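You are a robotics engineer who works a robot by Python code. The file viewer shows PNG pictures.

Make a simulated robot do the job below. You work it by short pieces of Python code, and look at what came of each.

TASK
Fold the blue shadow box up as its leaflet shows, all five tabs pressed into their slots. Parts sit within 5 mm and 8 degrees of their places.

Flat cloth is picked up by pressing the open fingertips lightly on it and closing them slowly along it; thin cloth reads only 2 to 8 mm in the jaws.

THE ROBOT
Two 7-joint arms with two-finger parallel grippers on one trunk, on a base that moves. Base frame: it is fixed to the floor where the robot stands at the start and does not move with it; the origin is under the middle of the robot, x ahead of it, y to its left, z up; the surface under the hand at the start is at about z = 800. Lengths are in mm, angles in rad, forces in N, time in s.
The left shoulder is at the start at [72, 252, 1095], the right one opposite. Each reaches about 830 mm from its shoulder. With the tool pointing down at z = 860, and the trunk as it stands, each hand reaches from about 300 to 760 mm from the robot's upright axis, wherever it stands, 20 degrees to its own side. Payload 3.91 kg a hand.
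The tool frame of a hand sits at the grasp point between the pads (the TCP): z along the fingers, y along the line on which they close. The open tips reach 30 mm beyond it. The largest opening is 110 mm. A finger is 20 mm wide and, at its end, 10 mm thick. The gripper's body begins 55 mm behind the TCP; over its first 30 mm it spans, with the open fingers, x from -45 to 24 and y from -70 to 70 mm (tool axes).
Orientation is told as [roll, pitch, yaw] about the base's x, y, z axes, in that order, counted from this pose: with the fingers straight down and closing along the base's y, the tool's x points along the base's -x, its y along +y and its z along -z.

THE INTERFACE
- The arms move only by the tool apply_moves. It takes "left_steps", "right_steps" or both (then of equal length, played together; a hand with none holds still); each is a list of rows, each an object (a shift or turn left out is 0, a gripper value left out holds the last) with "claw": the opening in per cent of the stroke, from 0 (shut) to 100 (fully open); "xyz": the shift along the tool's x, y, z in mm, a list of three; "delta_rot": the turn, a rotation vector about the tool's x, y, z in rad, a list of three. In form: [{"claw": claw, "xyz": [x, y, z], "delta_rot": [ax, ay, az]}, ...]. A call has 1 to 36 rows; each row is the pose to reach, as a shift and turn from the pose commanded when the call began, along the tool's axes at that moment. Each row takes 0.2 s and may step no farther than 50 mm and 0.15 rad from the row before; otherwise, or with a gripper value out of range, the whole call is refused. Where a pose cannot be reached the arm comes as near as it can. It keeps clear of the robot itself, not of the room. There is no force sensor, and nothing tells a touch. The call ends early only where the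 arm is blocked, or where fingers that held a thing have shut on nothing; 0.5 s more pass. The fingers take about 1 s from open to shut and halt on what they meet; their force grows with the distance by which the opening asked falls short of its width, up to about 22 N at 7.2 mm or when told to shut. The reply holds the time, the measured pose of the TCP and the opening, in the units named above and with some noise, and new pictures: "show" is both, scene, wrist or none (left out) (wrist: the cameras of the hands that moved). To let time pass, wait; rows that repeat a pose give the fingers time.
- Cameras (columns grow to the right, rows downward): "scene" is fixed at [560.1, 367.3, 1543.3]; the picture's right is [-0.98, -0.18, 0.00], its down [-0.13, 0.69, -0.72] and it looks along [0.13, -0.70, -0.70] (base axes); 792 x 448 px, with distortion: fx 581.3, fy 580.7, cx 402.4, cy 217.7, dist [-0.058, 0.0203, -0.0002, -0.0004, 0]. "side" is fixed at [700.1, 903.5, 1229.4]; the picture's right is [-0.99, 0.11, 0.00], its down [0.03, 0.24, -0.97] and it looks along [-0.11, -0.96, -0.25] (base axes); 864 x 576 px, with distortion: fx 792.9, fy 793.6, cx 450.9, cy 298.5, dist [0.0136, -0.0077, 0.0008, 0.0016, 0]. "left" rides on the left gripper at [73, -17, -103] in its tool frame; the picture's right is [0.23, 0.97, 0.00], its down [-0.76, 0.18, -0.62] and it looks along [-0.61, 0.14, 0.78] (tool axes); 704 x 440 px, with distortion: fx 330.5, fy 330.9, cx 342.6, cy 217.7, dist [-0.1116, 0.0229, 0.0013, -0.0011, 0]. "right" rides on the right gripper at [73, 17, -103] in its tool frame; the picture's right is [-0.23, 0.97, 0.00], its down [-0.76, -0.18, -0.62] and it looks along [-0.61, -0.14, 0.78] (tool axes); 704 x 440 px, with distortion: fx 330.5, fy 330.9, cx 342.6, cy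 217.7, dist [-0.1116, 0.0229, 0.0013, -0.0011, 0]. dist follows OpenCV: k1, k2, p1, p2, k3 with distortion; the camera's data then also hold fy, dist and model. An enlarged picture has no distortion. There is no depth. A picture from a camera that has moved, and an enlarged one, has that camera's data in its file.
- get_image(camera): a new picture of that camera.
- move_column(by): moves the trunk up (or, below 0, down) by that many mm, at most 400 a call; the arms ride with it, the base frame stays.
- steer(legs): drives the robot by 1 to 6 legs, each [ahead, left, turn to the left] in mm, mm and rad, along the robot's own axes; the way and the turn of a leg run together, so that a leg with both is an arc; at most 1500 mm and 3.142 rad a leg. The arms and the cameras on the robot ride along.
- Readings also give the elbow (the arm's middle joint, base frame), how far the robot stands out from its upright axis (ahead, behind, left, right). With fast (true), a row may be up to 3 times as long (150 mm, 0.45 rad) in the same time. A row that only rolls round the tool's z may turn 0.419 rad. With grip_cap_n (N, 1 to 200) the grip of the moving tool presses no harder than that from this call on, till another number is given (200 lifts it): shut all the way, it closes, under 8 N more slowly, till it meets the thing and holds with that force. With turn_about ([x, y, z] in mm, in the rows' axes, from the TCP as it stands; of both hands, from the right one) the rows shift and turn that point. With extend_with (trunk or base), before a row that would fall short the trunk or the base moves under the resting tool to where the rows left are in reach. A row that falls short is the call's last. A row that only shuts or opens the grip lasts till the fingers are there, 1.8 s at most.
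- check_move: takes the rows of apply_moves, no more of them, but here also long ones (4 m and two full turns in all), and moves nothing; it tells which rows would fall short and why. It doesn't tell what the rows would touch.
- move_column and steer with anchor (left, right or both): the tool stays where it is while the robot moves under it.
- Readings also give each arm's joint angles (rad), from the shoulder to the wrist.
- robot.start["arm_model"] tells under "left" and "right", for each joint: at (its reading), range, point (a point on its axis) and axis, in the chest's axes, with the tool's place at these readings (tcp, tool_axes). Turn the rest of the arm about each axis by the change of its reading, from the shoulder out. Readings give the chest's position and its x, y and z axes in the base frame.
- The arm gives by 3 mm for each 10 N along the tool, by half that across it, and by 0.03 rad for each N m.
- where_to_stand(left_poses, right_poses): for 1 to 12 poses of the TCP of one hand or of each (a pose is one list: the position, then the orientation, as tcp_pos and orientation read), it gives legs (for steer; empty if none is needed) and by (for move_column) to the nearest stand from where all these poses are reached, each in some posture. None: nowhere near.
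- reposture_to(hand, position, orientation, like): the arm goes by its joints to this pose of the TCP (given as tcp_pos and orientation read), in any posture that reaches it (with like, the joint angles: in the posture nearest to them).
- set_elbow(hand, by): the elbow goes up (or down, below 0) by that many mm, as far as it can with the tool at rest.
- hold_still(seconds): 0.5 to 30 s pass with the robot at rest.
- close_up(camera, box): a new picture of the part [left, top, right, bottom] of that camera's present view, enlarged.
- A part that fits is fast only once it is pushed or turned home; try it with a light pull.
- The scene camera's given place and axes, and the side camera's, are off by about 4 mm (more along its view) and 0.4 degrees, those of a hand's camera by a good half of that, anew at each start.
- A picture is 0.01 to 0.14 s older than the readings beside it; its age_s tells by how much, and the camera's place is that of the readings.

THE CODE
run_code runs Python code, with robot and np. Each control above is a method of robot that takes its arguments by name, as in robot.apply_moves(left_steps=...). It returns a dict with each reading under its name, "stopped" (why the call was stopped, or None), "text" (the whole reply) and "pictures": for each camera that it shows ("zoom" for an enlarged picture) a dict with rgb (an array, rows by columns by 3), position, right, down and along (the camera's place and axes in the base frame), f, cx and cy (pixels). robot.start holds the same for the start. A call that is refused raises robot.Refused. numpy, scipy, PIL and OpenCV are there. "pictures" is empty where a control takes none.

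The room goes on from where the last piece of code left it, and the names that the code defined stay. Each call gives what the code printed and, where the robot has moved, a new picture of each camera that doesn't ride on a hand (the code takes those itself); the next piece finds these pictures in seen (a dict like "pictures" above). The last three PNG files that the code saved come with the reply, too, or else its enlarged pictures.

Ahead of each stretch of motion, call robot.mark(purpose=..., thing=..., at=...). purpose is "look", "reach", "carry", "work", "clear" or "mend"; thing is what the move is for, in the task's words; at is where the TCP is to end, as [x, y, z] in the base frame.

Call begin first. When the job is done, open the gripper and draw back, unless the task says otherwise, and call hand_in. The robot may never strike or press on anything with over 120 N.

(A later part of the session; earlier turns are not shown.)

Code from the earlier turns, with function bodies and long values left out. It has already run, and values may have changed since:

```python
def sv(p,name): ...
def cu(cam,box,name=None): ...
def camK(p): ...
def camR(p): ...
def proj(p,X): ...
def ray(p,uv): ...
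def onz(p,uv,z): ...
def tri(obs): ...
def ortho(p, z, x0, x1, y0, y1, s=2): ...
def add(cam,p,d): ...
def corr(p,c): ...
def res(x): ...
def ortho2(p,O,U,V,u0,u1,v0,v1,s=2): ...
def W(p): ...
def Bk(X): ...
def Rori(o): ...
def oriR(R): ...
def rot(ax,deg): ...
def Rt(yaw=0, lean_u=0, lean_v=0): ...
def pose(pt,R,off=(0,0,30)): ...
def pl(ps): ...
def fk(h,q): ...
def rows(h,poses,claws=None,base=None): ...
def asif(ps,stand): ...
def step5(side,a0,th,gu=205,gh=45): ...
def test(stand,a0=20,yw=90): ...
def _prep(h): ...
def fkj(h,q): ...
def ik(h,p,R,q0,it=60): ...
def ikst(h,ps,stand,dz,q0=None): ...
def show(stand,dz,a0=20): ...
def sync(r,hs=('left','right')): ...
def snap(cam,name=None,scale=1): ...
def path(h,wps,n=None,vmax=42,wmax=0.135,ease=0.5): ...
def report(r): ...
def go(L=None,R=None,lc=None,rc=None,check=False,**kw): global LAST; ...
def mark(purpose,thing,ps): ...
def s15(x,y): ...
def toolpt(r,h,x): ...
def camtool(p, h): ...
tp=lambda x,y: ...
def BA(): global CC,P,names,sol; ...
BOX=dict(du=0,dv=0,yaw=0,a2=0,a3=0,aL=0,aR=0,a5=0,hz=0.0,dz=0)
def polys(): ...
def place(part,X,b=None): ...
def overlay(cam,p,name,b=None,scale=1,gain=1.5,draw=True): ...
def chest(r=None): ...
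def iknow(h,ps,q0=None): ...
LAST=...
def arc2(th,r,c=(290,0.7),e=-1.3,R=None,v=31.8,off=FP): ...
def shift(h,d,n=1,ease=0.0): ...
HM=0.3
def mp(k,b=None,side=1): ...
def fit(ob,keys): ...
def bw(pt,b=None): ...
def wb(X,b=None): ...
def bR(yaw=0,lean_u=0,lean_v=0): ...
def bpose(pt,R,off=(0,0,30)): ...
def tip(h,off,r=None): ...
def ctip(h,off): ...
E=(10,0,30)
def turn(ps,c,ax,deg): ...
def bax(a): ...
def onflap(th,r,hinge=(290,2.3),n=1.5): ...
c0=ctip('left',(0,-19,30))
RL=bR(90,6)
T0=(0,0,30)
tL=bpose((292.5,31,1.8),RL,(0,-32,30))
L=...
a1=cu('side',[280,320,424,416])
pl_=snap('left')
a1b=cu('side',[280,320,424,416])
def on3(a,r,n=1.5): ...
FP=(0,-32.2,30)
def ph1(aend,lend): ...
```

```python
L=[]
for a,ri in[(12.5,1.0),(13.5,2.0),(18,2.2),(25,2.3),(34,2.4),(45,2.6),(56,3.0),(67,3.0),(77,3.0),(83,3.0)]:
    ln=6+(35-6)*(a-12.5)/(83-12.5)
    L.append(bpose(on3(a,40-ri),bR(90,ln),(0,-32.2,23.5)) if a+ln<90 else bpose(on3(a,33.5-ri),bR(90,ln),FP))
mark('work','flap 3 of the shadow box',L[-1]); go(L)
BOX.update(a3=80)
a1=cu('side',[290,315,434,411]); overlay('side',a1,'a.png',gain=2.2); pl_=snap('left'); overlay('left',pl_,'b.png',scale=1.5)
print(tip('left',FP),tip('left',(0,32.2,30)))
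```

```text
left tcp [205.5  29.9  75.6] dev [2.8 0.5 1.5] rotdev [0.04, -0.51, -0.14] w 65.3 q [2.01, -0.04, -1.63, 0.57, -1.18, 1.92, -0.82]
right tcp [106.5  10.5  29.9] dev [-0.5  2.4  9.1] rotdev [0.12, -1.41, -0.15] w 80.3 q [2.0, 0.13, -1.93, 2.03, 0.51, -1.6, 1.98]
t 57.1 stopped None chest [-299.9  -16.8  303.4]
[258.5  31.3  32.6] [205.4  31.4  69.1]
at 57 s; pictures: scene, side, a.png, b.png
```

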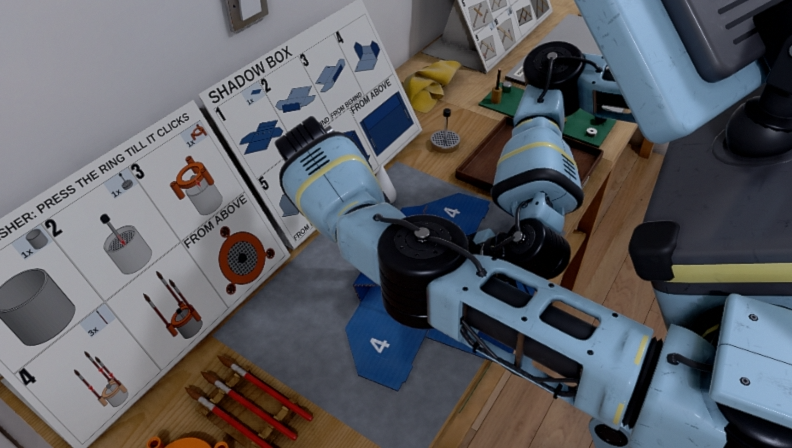

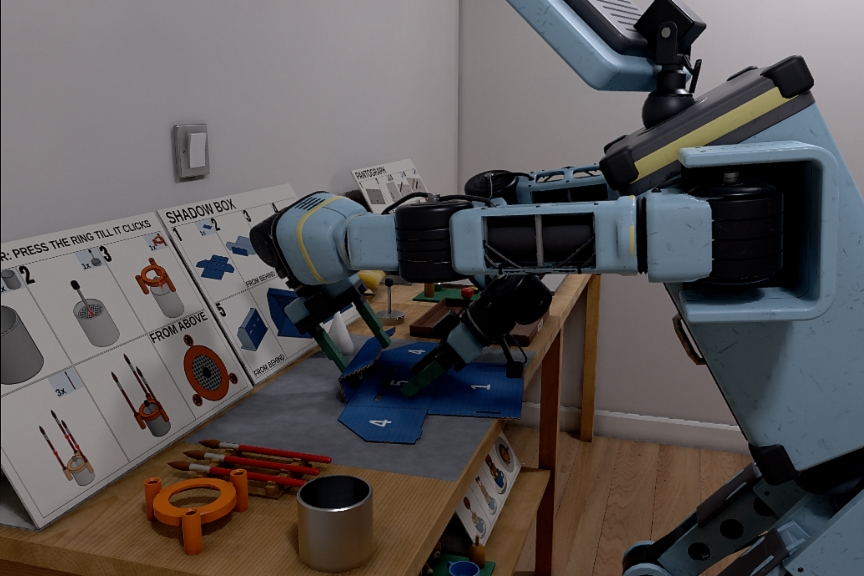

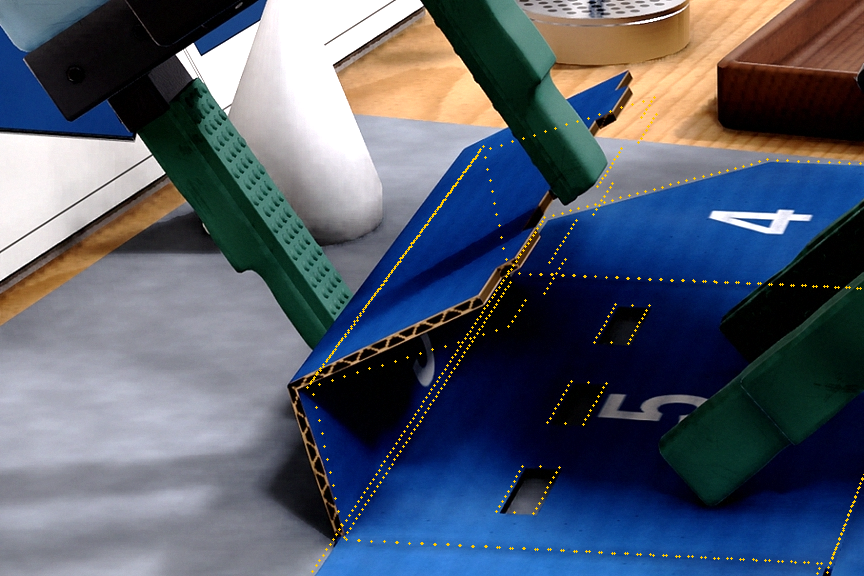

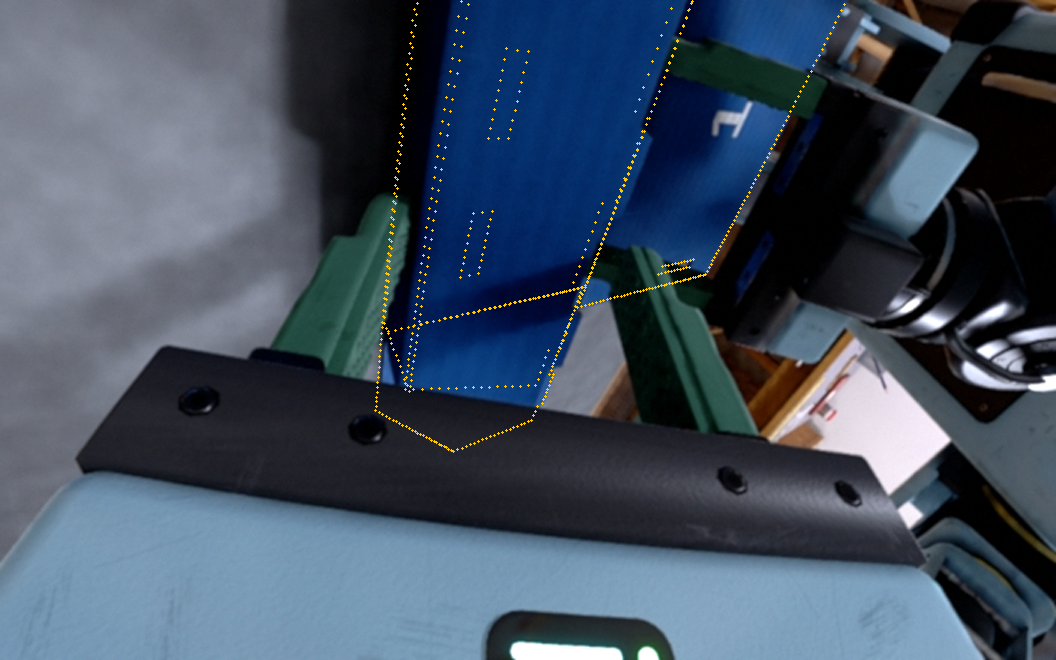

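```python
fit([('side',a1,{'2l':(484,304),('2',342,95.71):(479,295,-1),('2',290,95.7):(294,380,-1),('2',290,-95.7):(466,148,-1),('2',342,-95.7):(628,71,-1)})],['a2','a3'])
print(wb(W(mp('2l',side=-1))),ctip('left',FP))
seq=[((252.3,32.8),36,64),((252.3,32.8),36,56),((252.5,32.8),36,47),((253,32.5),34,38),((253.5,32),30,30),((254,31.5),23,30),((254.5,31),16,30),((255,29.5),9,30),((256,26),4,30),((256.8,22),0,30)]
L=[bpose((u_,31,h_),bR(90,ln),(0,-w/2,30)) for (u_,h_),ln,w in seq]
r=go(L,lc=[s[2] for s in seq],check=True)
if 'short' not in r['text']:
    mark('work','flaps 2 and 3 of the shadow box',L[-1]); go(L,lc=[s[2] for s in seq])
    BOX.update(a3=78,a2=132)
    a1=cu('side',[290,315,434,411]); overlay('side',a1,'a.png',gain=2.2,draw=False); pl_=snap('left'); overlay('left',pl_,'b.png',scale=1.5); pr_=snap('right'); overlay('right',pr_,'c.png',scale=1.5,gain=2,draw=False)
    print(tip('left',(0,-15.5,30)),tip('left',(0,15.5,30)))
```

```text
{'du': -40.57, 'dv': -6.29, 'yaw': 4.85, 'a2': 77.79, 'a3': 75.66, 'aL': 0, 'aR': 0, 'a5': 0, 'hz': 0.0, 'dz': 0}
[ 1.  1.  0. -1. -4. -2. -1. -4.  1. -2.]
[214.1  95.7  63.6] [255.2  31.   31.1]
10 rows: every row is in reach
left tcp [199.1  28.8  53.3] dev [ 0.7 -0.2  1.3] rotdev [-0.17, -0.01, 0.09] w 29.8 q [2.1, 0.26, -1.72, 1.4, -1.54, 1.42, -0.35]
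right tcp [106.1  10.5  29.9] dev [-0.8  2.4  9.1] rotdev [0.12, -1.41, -0.04] w 80.3 q [2.0, 0.13, -1.93, 2.03, 0.51, -1.59, 1.98]
t 59.6 stopped None chest [-300.3  -16.8  303.4]
[258.   30.7  23.3] [227.   30.6  23.3]
at 60 s; pictures: scene, side, a.png, b.png, c.png
```

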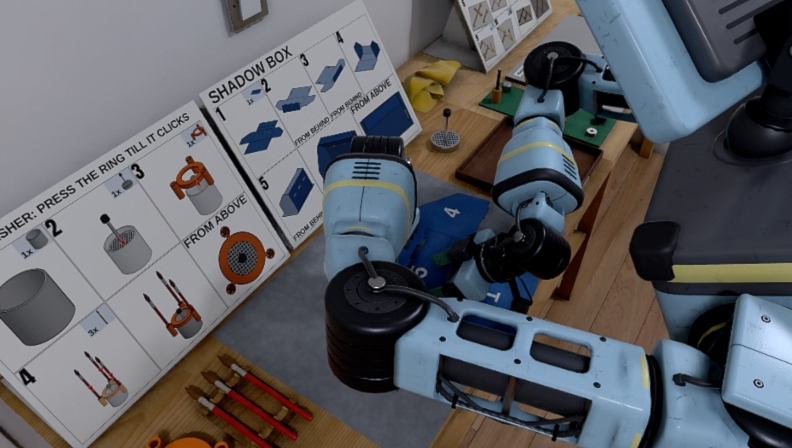

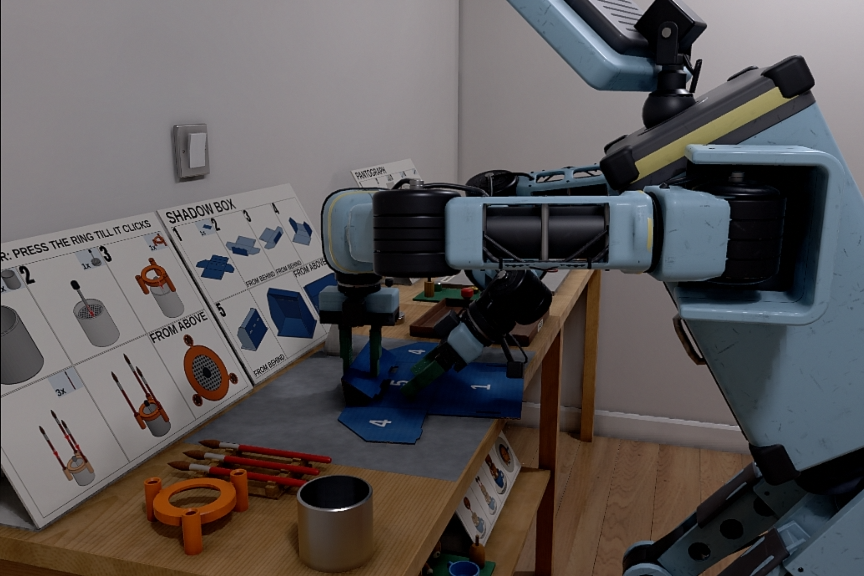

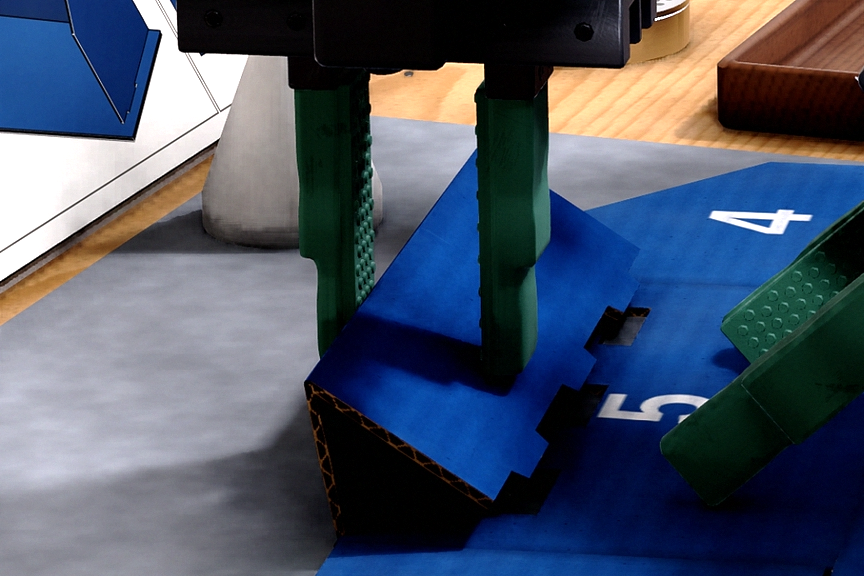

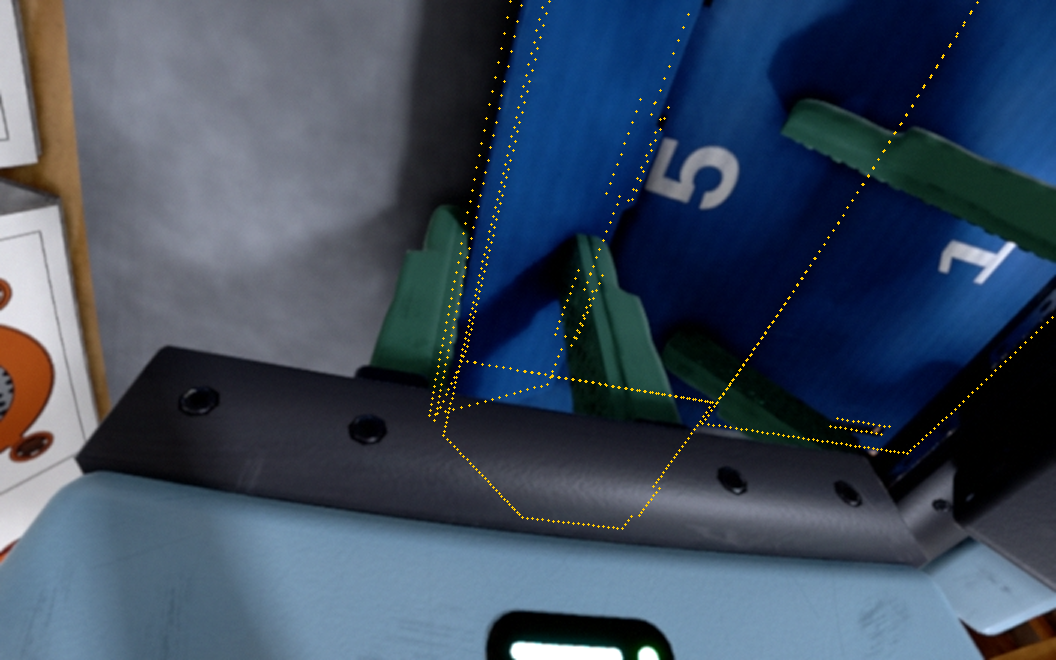

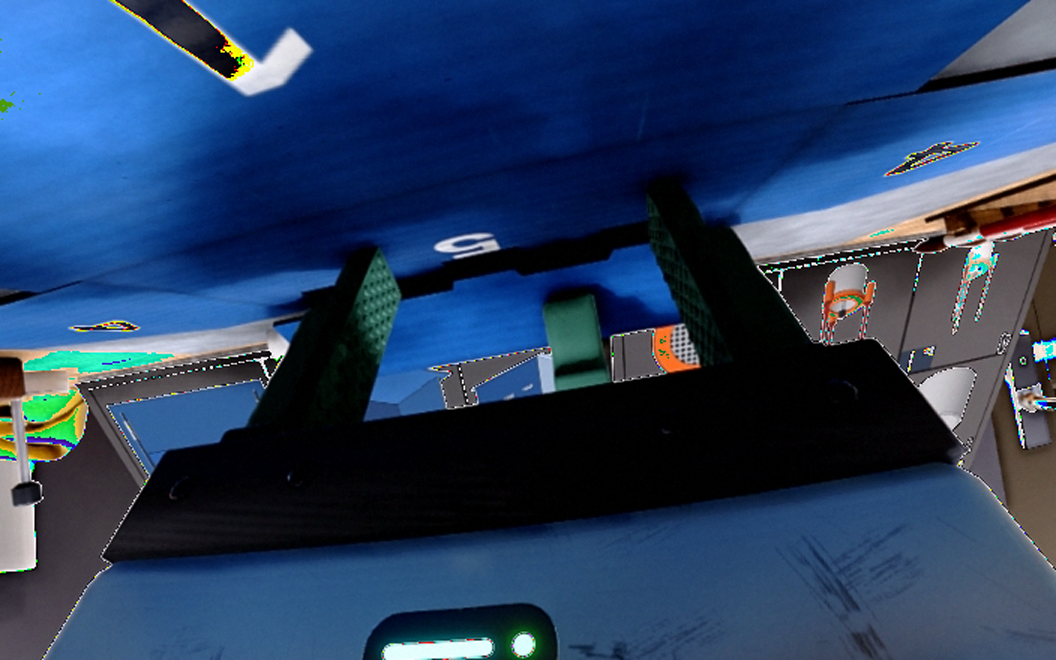

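```python
fit([('side',a1,{('2',342,95.71):(494,501,-1),('2',290,95.7):(307,379,-1),('2',342,-95.7):(640,249,-1)})],['a2','a3'])
tb=[wb(W(mp(('2',346.8,0),side=s))) for s in(1,-1)]; print(tb,[np.hypot(t[0]-250,t[2]-HM) for t in tb])
FP=(0,-15,30)
L=[bpose((u_,31,h_),bR(90,ln),FP) for u_,h_,ln in[(254.8,19,0),(252.7,16.2,-0.5),(250.8,13.5,-1)]]
mark('work','three tabs of flap 2',L[-1]); go(L)
BOX.update(a3=89,a2=135)
a1=cu('side',[290,315,434,411]); overlay('side',a1,'a.png',gain=2.6,draw=False); pl_=cu('left',[280,0,520,150]); overlay('left',pl_,'b.png',draw=False); pr_=cu('right',[180,80,500,280]); overlay('right',pr_,'c.png',gain=2.0,draw=False)
print(tip('left',(0,-15.5,30)),tip('left',(0,15.5,30)))
```

```text
{'du': -40.57, 'dv': -6.29, 'yaw': 4.85, 'a2': 132.49, 'a3': 81.58, 'aL': 0, 'aR': 0, 'a5': 0, 'hz': 0.0, 'dz': 0}
[-2. -1.  5. -2. -1. -1.]
[array([209.6,   0. ,   6.8]), array([208. ,  -0. ,   9.3])] [np.float64(40.87426369857127), np.float64(42.98465179684515)]
left tcp [194.7  27.8  46.2] dev [ 2.8 -0.7  3. ] rotdev [-0.09, -0.33, 0.09] w 31.1 q [2.09, 0.27, -1.74, 1.45, -1.58, 1.4, -0.3]
right tcp [106.2  10.4  29.9] dev [-0.8  2.3  9.1] rotdev [0.08, -1.36, -0.14] w 80.3 q [2.0, 0.13, -1.93, 2.03, 0.51, -1.6, 1.98]
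t 60.6 stopped None chest [-300.1  -16.9  303.4]
[254.2  30.1  16.6] [223.2  30.   15.9]
at 61 s; pictures: scene, side, a.png, b.png, c.png
```

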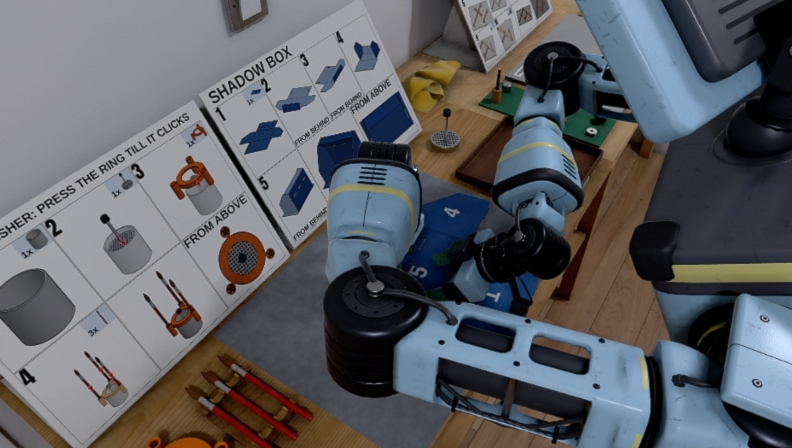

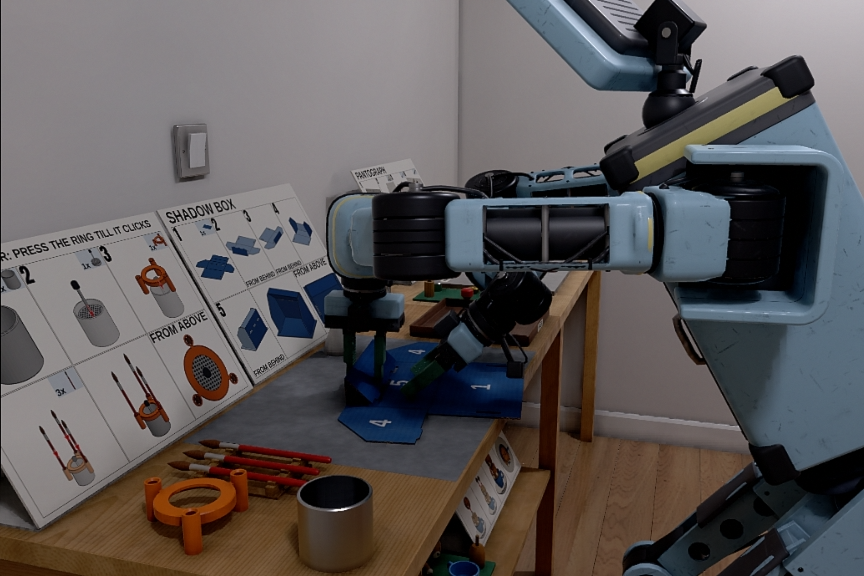

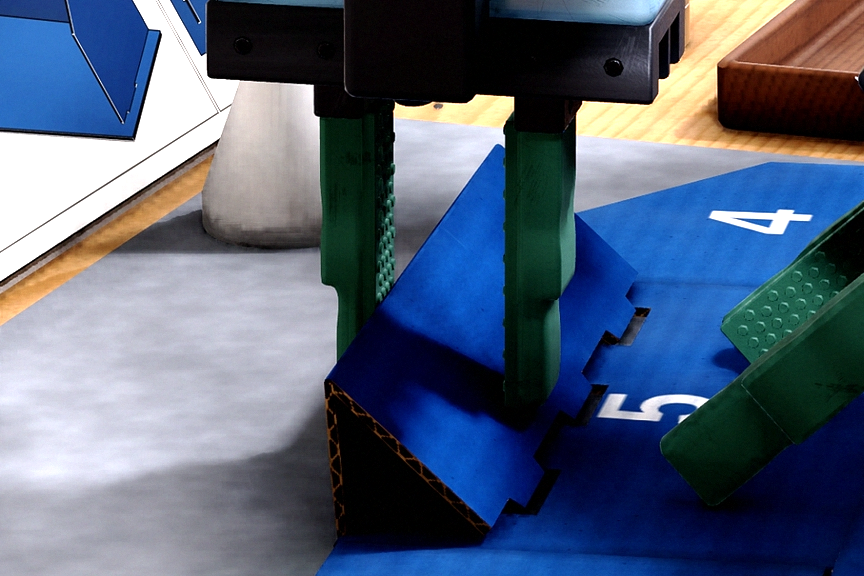

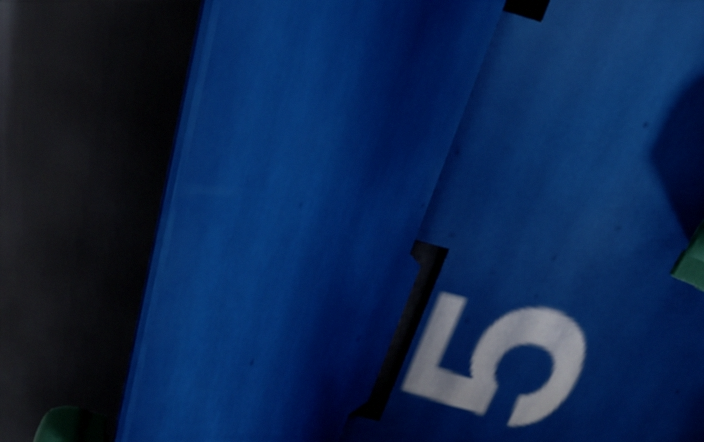

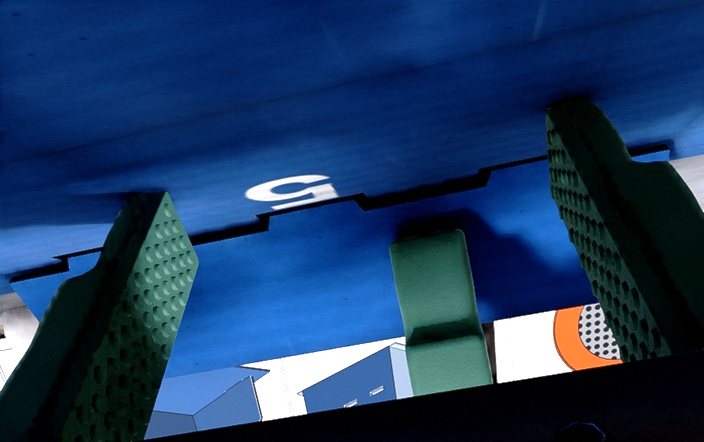

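```python
def tabs():
    for k in[('2',346.8,0),('2',342,0)]: print(k,[wb(W(mp(k,side=s))) for s in(1,-1)])
fit([('side',a1,{('2',342,95.71):(490,528,-1),('2',290,95.7):(331,379,-1),('2',342,-95.7):(638,273,-1),('2',290,-95.7):(501,144,-1)})],['a2','a3']); tabs()
L=[bpose((u_,31,h_),bR(90,ln),FP) for u_,h_,ln in[(249.8,12,-1),(248.8,10.5,-1),(248,9,-1)]]
mark('work','three tabs of flap 2',L[-1]); go(L)
a1=cu('side',[290,315,434,411]); overlay('side',a1,'a.png',gain=2.6,draw=False); pl_=cu('left',[280,0,520,150]); overlay('left',pl_,'b.png',draw=False); pr_=cu('right',[180,80,500,280]); overlay('right',pr_,'c.png',gain=2.0,draw=False)
print(tip('left',(0,-15.5,30)),tip('left',(0,15.5,30)))
```

```text
{'du': -40.57, 'dv': -6.29, 'yaw': 4.85, 'a2': 135.84, 'a3': 88.41, 'aL': 0, 'aR': 0, 'a5': 0, 'hz': 0.0, 'dz': 0}
[-1. -1.  2. -3. -2. -1.  1. -2.]
('2', 346.8, 0) [array([211.5,  -0. ,  -0.4]), array([209.4,  -0. ,   1.7])]
('2', 342, 0) [array([214.9,   0. ,   2.9]), array([212.8,  -0. ,   5.1])]
left tcp [194.3  27.7  45.7] dev [ 5.2 -0.4  7. ] rotdev [-0.23, -0.63, 0.15] w 31.7 q [2.09, 0.27, -1.75, 1.45, -1.58, 1.38, -0.3]
right tcp [106.5  10.4  29.9] dev [-0.4  2.3  9.1] rotdev [0.11, -1.35, -0.1] w 80.3 q [1.99, 0.13, -1.94, 2.02, 0.5, -1.59, 1.98]
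t 61.2 stopped None chest [-301.9  -16.7  306.7]
[253.9  30.   16.1] [222.9  29.9  15.3]
at 61 s; pictures: scene, side, a.png, b.png, c.png
```

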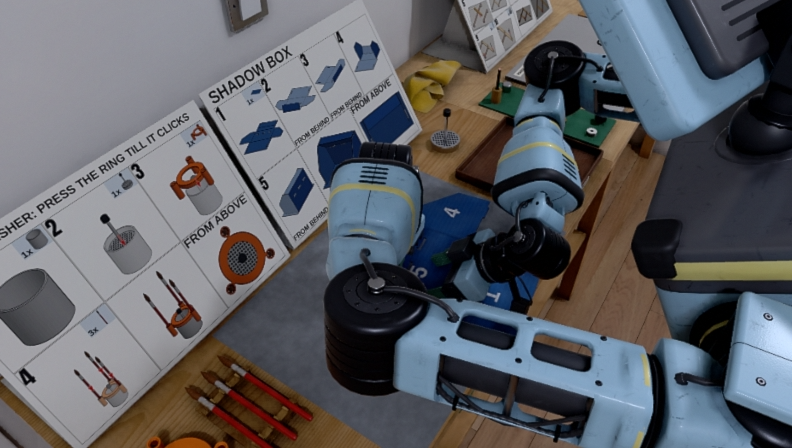

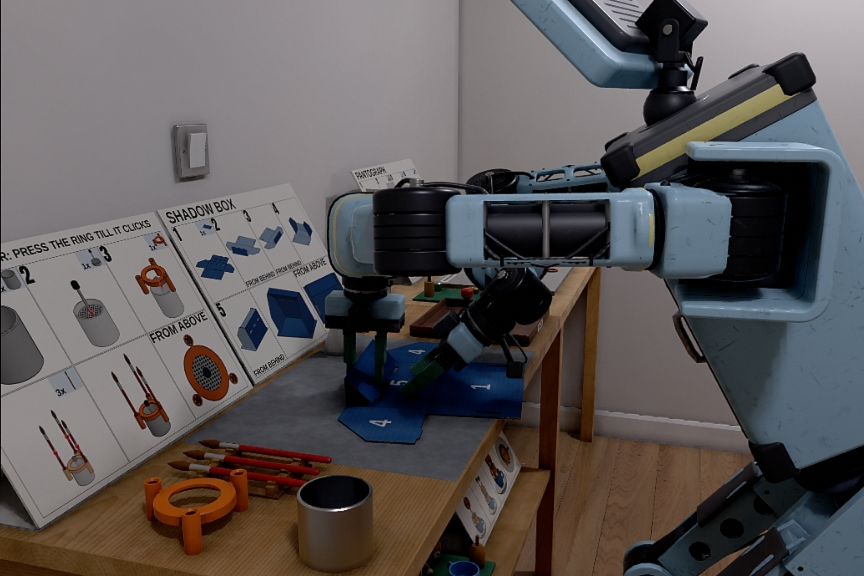

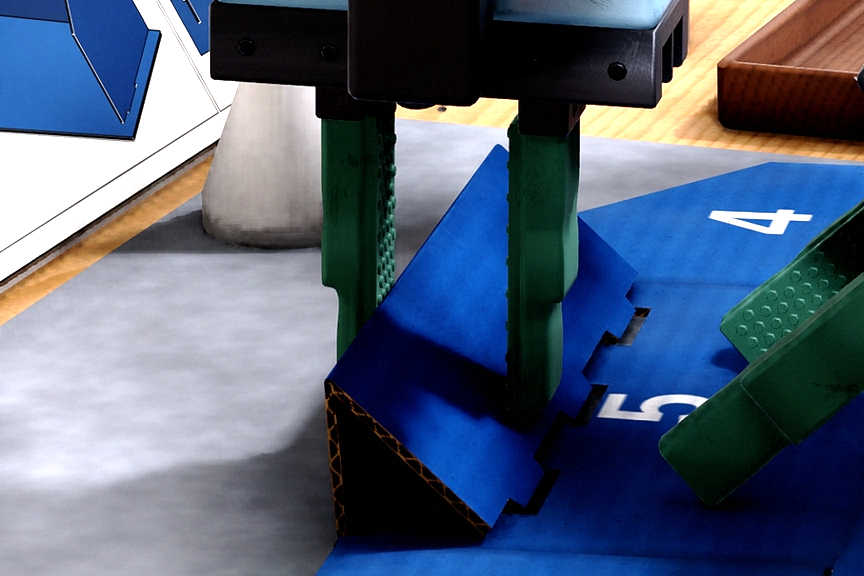

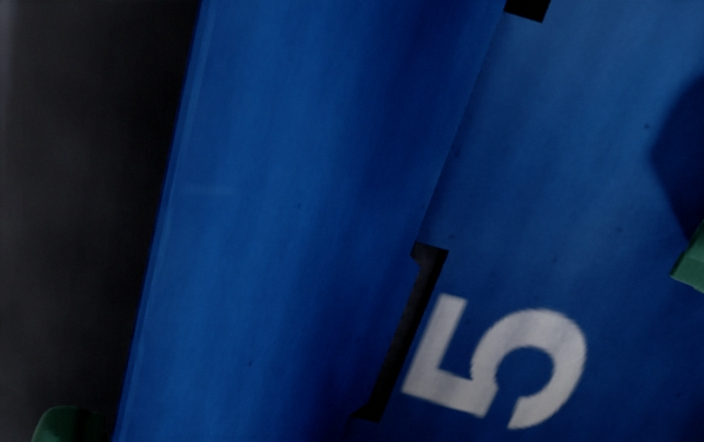

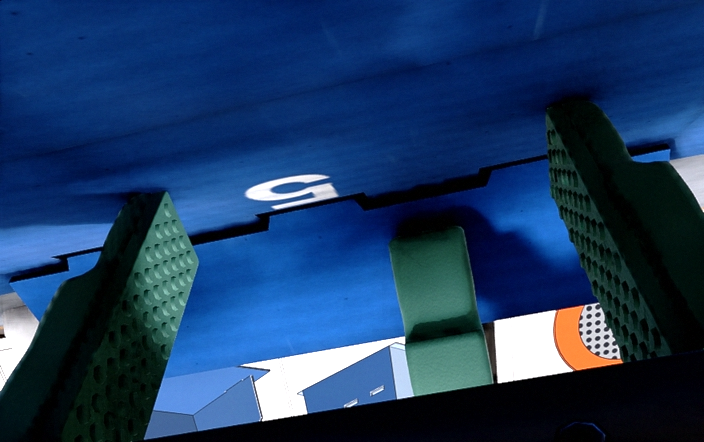

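```python
L=[bpose((u_,31,h_),bR(90,ln),FP) for u_,h_,ln in[(251.5,14,-0.5),(255,21.5,0)]]
mark('clear','three tabs of flap 2',L[-1]); go(L)
a1=cu('side',[290,315,434,411]); overlay('side',a1,'a.png',gain=2.6,draw=False);  pr_=cu('right',[180,80,500,280]); overlay('right',pr_,'c.png',gain=2.0,draw=False)
print(tip('left',(0,-15,30)),tip('left',(0,15,30)))
```

```text
left tcp [197.1  29.1  51.6] dev [0.5 0.2 0.1] rotdev [-0.06, 0.05, 0.09] w 29.9 q [2.09, 0.26, -1.74, 1.41, -1.54, 1.4, -0.34]
right tcp [106.9   9.3  29.1] dev [0.  1.2 8.3] rotdev [0.18, -1.69, -0.23] w 80.3 q [1.99, 0.13, -1.94, 2.02, 0.5, -1.6, 1.98]
t 62.6 stopped stopped in row 2 (left hand): the held thing left the tool; the commanded pose is now the measured one chest [-300.2  -17.2  306.6]
t: 62.6
left_tcp_pos: [708.5, -238.7, 851.6]
left_orientation: [0.001, 0.001, 1.346]
left_grip_width: 29.9
left_joint angles: [2.094, 0.258, -1.74, 1.408, -1.541, 1.405, -0.337]
left_elbow: [641.9, 59.6, 1090.4]
right_tcp_pos: [616.6, -229.9, 829.1]
right_orientation: [0.001, -0.85, -0.231]
right_grip_width: 80.3
right_joint angles: [1.988, 0.131, -1.936, 2.025, 0.499, -1.595, 1.983]
right_elbow: [469.9, -491.4, 1051.1]
left joints allow a turn about the tool's z of: [2.618, -3.316]
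trunk travel left (down, up): [-361.0, 153.0]
robot x, y, heading: [168.5, -114.3, -0.312]
stands out: [610.0, 304.0, 378.0, 340.0]
chest position: [220.9, -130.6, 1106.6]
chest axes: [[0.8244, -0.2653, -0.4999], [0.3063, 0.9519, 0.0], [0.4759, -0.1531, 0.8661]]
stopped in row 2 (left hand): the held thing left the tool; the commanded pose is now the measured one
[255.5  31.2  21.6] [225.5  31.2  21.6]
at 63 s; pictures: scene, side, a.png, c.png
```

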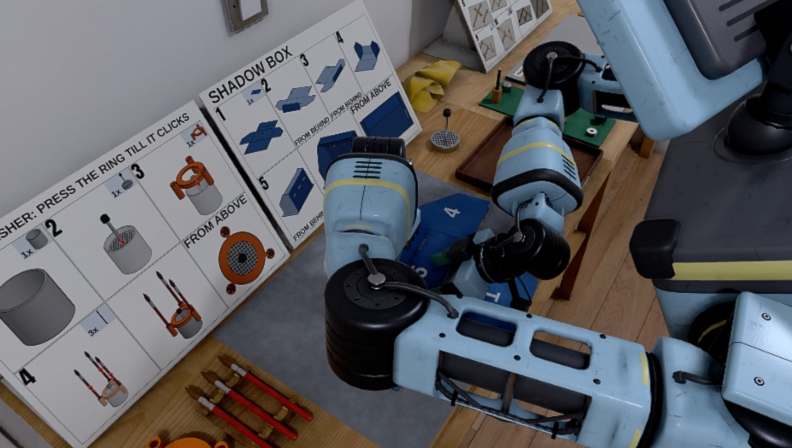

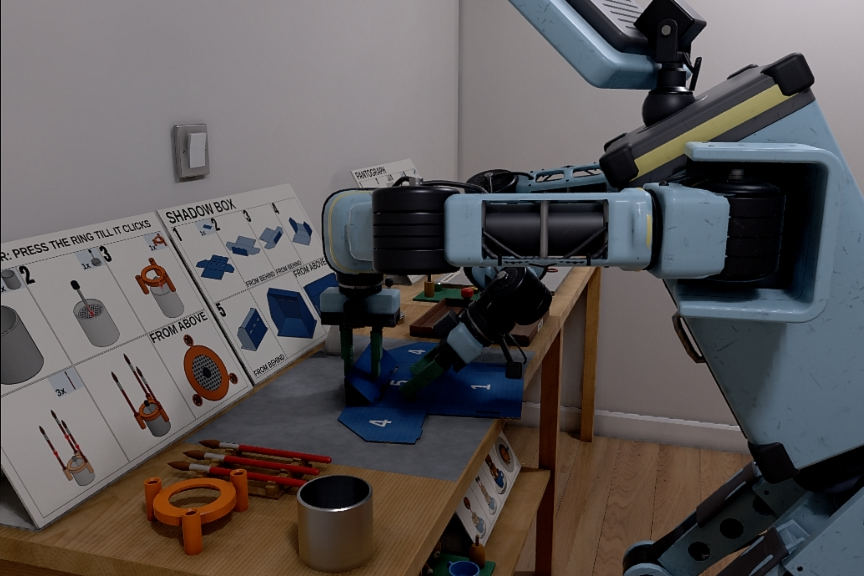

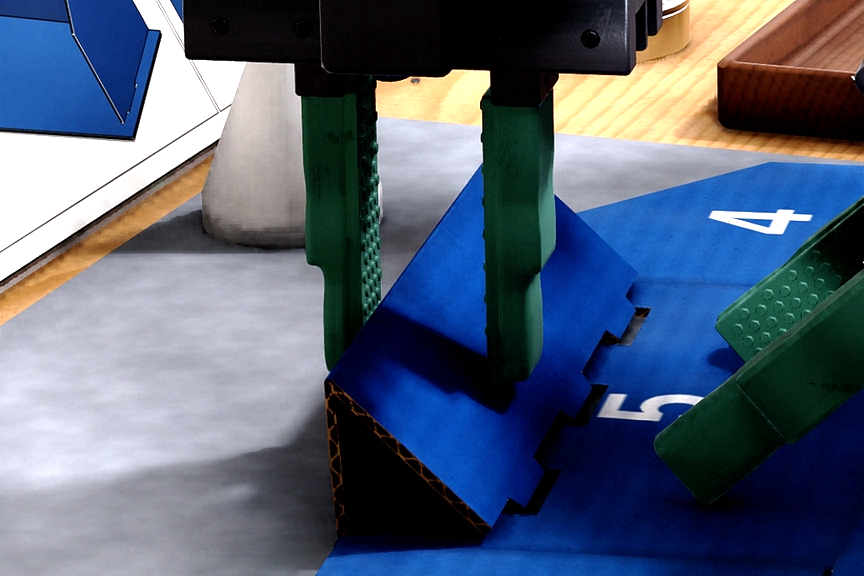

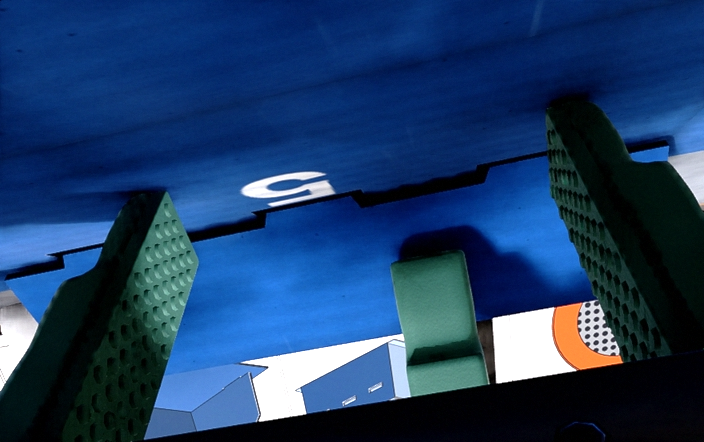

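```python
sync(LAST); BOX.update(a2=135.5,a3=88.8)
c0=ctip('right',E); print(c0)
hold=bpose((c0[0],c0[1],-7),bR(0,-47),E)
RL=bR(0,0,2.2); FP=(0,53,30)
tL=bpose((168,217.5,-0.8),RL,FP)
L=path('left',[bpose((239,36,58),bR(88,0),T0),bpose((215,110,72),bR(48,0),T0),bpose((170,163,22),bR(3,0,2.2),T0),bpose((168,217.5,4),RL,FP)],ease=0.2)+[tL]
lc=[30,30]+[106]*(len(L)-2)
r=go(L,path('right',[hold],n=4),lc=lc,check=True)
if 'short' not in r['text']:
    mark('reach','left side flap 4 of the shadow box',tL); go(L,path('right',[hold],n=4),lc=lc)
    overlay('left',cu('left',[400,120,560,220]),'a.png'); overlay('side',cu('side',[310,350,454,446]),'b.png',gain=2.0)
    print(tip('left',FP))
```

```text
[164.9  19.1   1.8]
15 rows: every row is in reach
left tcp [113.7 155.7  32.7] dev [ 0.2 -1.2  1.5] rotdev [0.03, -0.06, -0.1] w 106.6 q [2.05, 0.73, -1.75, 1.94, -1.67, 1.35, -1.83]
right tcp [108.5  11.1  30.4] dev [0.7 1.7 9.6] rotdev [0.18, -0.77, -0.03] w 80.3 q [1.98, 0.13, -1.93, 2.01, 0.51, -1.58, 1.97]
t 65.8 stopped None chest [-302.2  -16.2  308.4]
[168.2 216.3   0.7]
at 66 s; pictures: scene, side, a.png, b.png
```

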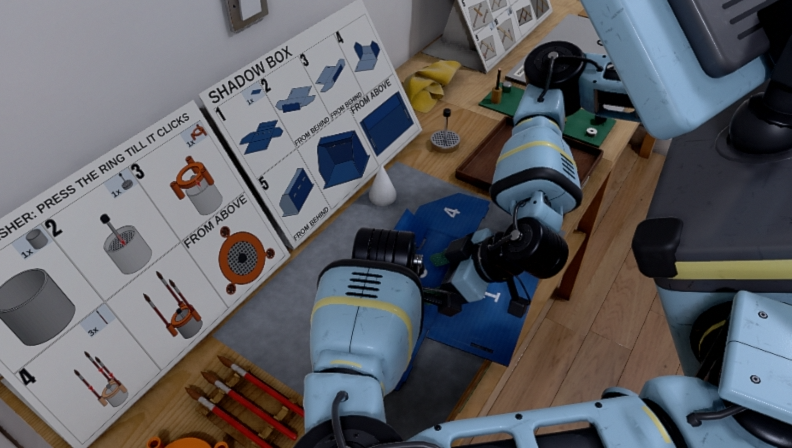

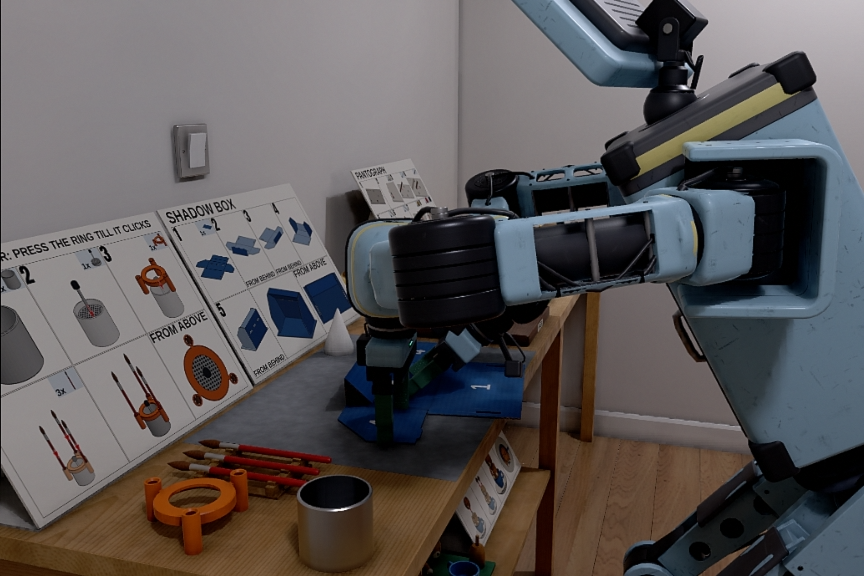

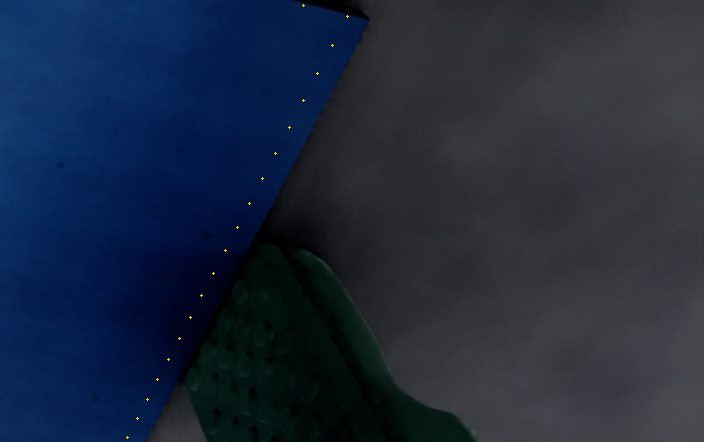

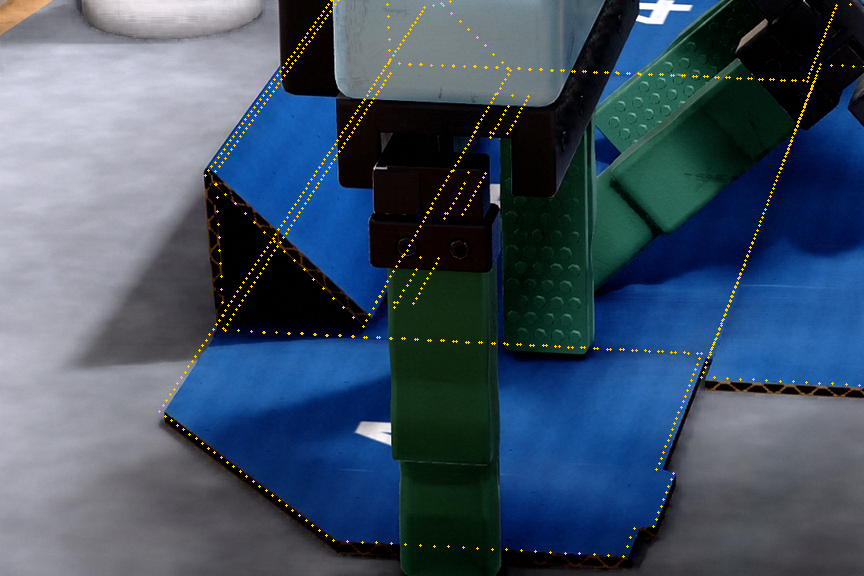

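```python
BOX['dv']+=1.7; BOX['du']-=0.3; HM=0.7
def onside(s,th,r,n=1.5,u=168,hh=1.2):
    t=np.radians(th); return (u,s*(100+r*np.cos(t)+n*np.sin(t)),hh+r*np.sin(t)-n*np.cos(t))
L=[bpose((168,213,-0.9),RL,FP),bpose((168,211.3,-0.7),RL,FP)]+[bpose(onside(1,t,111.3,n=0.8),RL,FP) for t in(1.2,4,9,15,21,26)]
mark('work','left side flap 4 of the shadow box',L[-1]); go(L)
BOX['aL']=26
overlay('left',snap('left'),'a.png',scale=1.5); overlay('side',cu('side',[310,350,454,446]),'b.png',gain=2.0); overlay('right',snap('right'),'c.png',scale=1.5)
print(tip('left',FP))
```

```text
left tcp [114.3 143.5  81.7] dev [-0.3  1.9  0.4] rotdev [0.66, -0.06, 0.19] w 107.6 q [2.15, 0.7, -1.71, 1.96, -1.57, 1.43, -1.8]
right tcp [108.4  11.6  30.4] dev [0.7 2.2 9.6] rotdev [0.18, -0.72, -0.03] w 80.3 q [1.99, 0.13, -1.92, 2.02, 0.52, -1.59, 1.96]
t 67.8 stopped None chest [-301.3  -15.2  305.3]
[167.7 202.7  50.3]
at 68 s; pictures: scene, side, a.png, b.png, c.png
```

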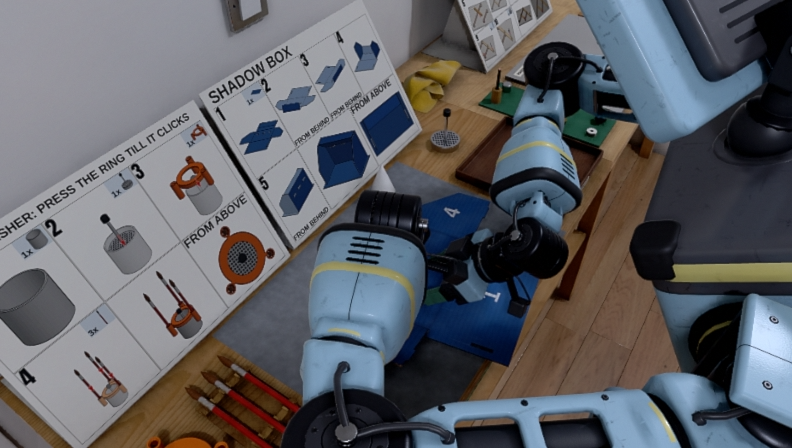

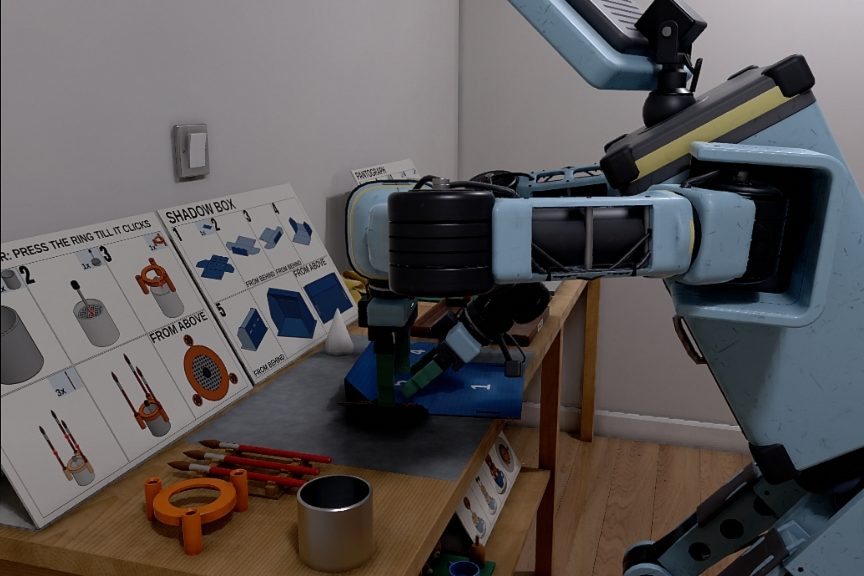

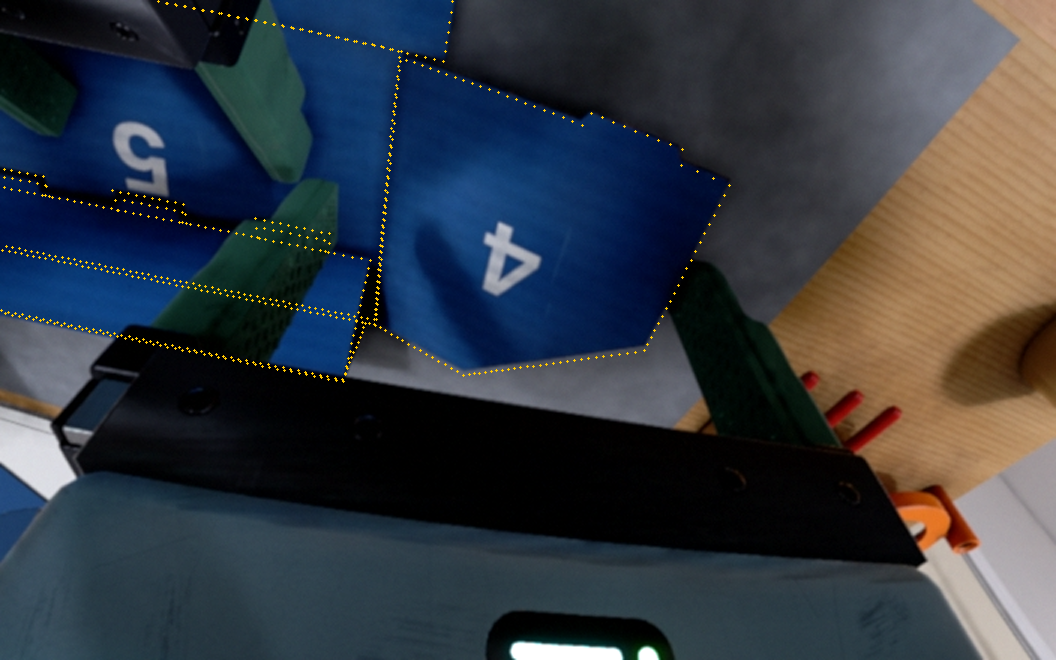

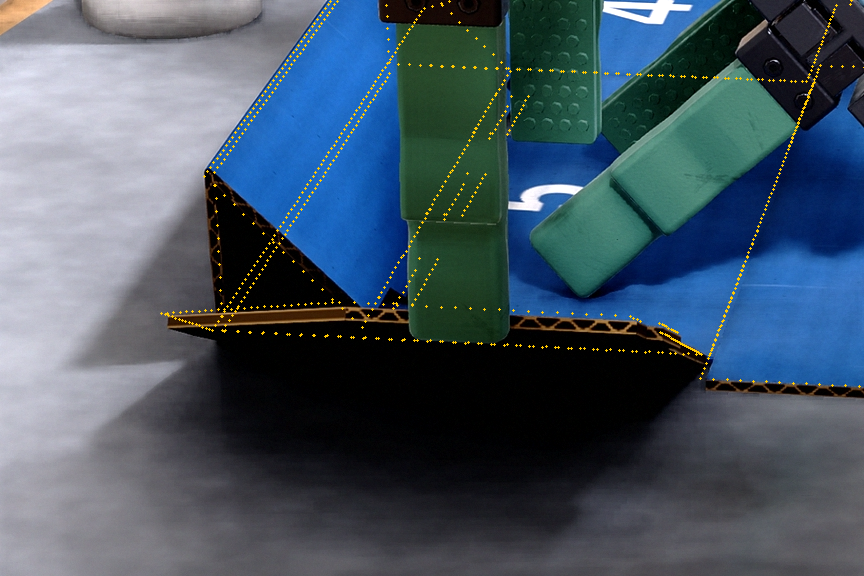

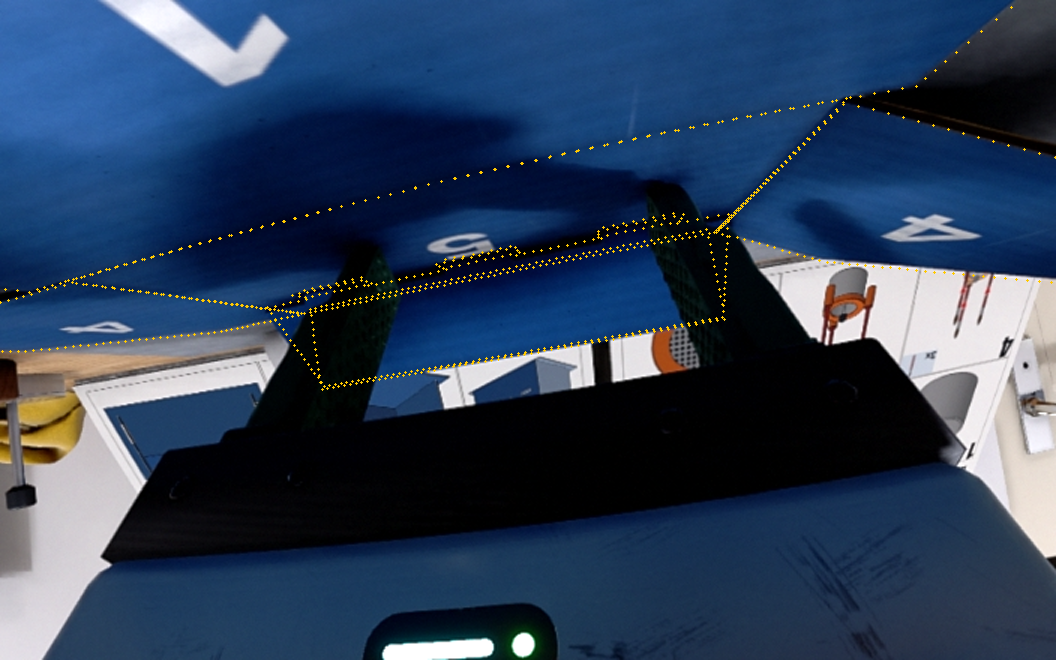

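```python
L=[bpose(onside(1,t,r_,n=0.8),RL,FP) for t,r_ in[(22,112.5),(15,115),(8,116),(3,115.5),(1.5,115)]]
mark('reach','left side flap 4 of the shadow box',L[-1]); go(L)
BOX['aL']=9.5
a1=cu('side',[310,350,454,446]); overlay('side',a1,'b.png',gain=2.0); overlay('left',cu('left',[400,120,560,220]),'a.png')
print(tip('left',FP))
```

```text
left tcp [114.6 155.1  34.3] dev [ 1.2 -1.1 -1.1] rotdev [-0.09, -0.01, 0.08] w 106.4 q [2.06, 0.74, -1.75, 1.95, -1.66, 1.36, -1.83]
right tcp [108.5  11.2  30.4] dev [0.7 1.8 9.6] rotdev [0.18, -0.72, -0.03] w 80.3 q [1.99, 0.13, -1.92, 2.02, 0.52, -1.59, 1.96]
t 69.2 stopped None chest [-301.3  -15.6  305.3]
[169.  213.8   2.2]
at 69 s; pictures: scene, side, b.png, a.png
```

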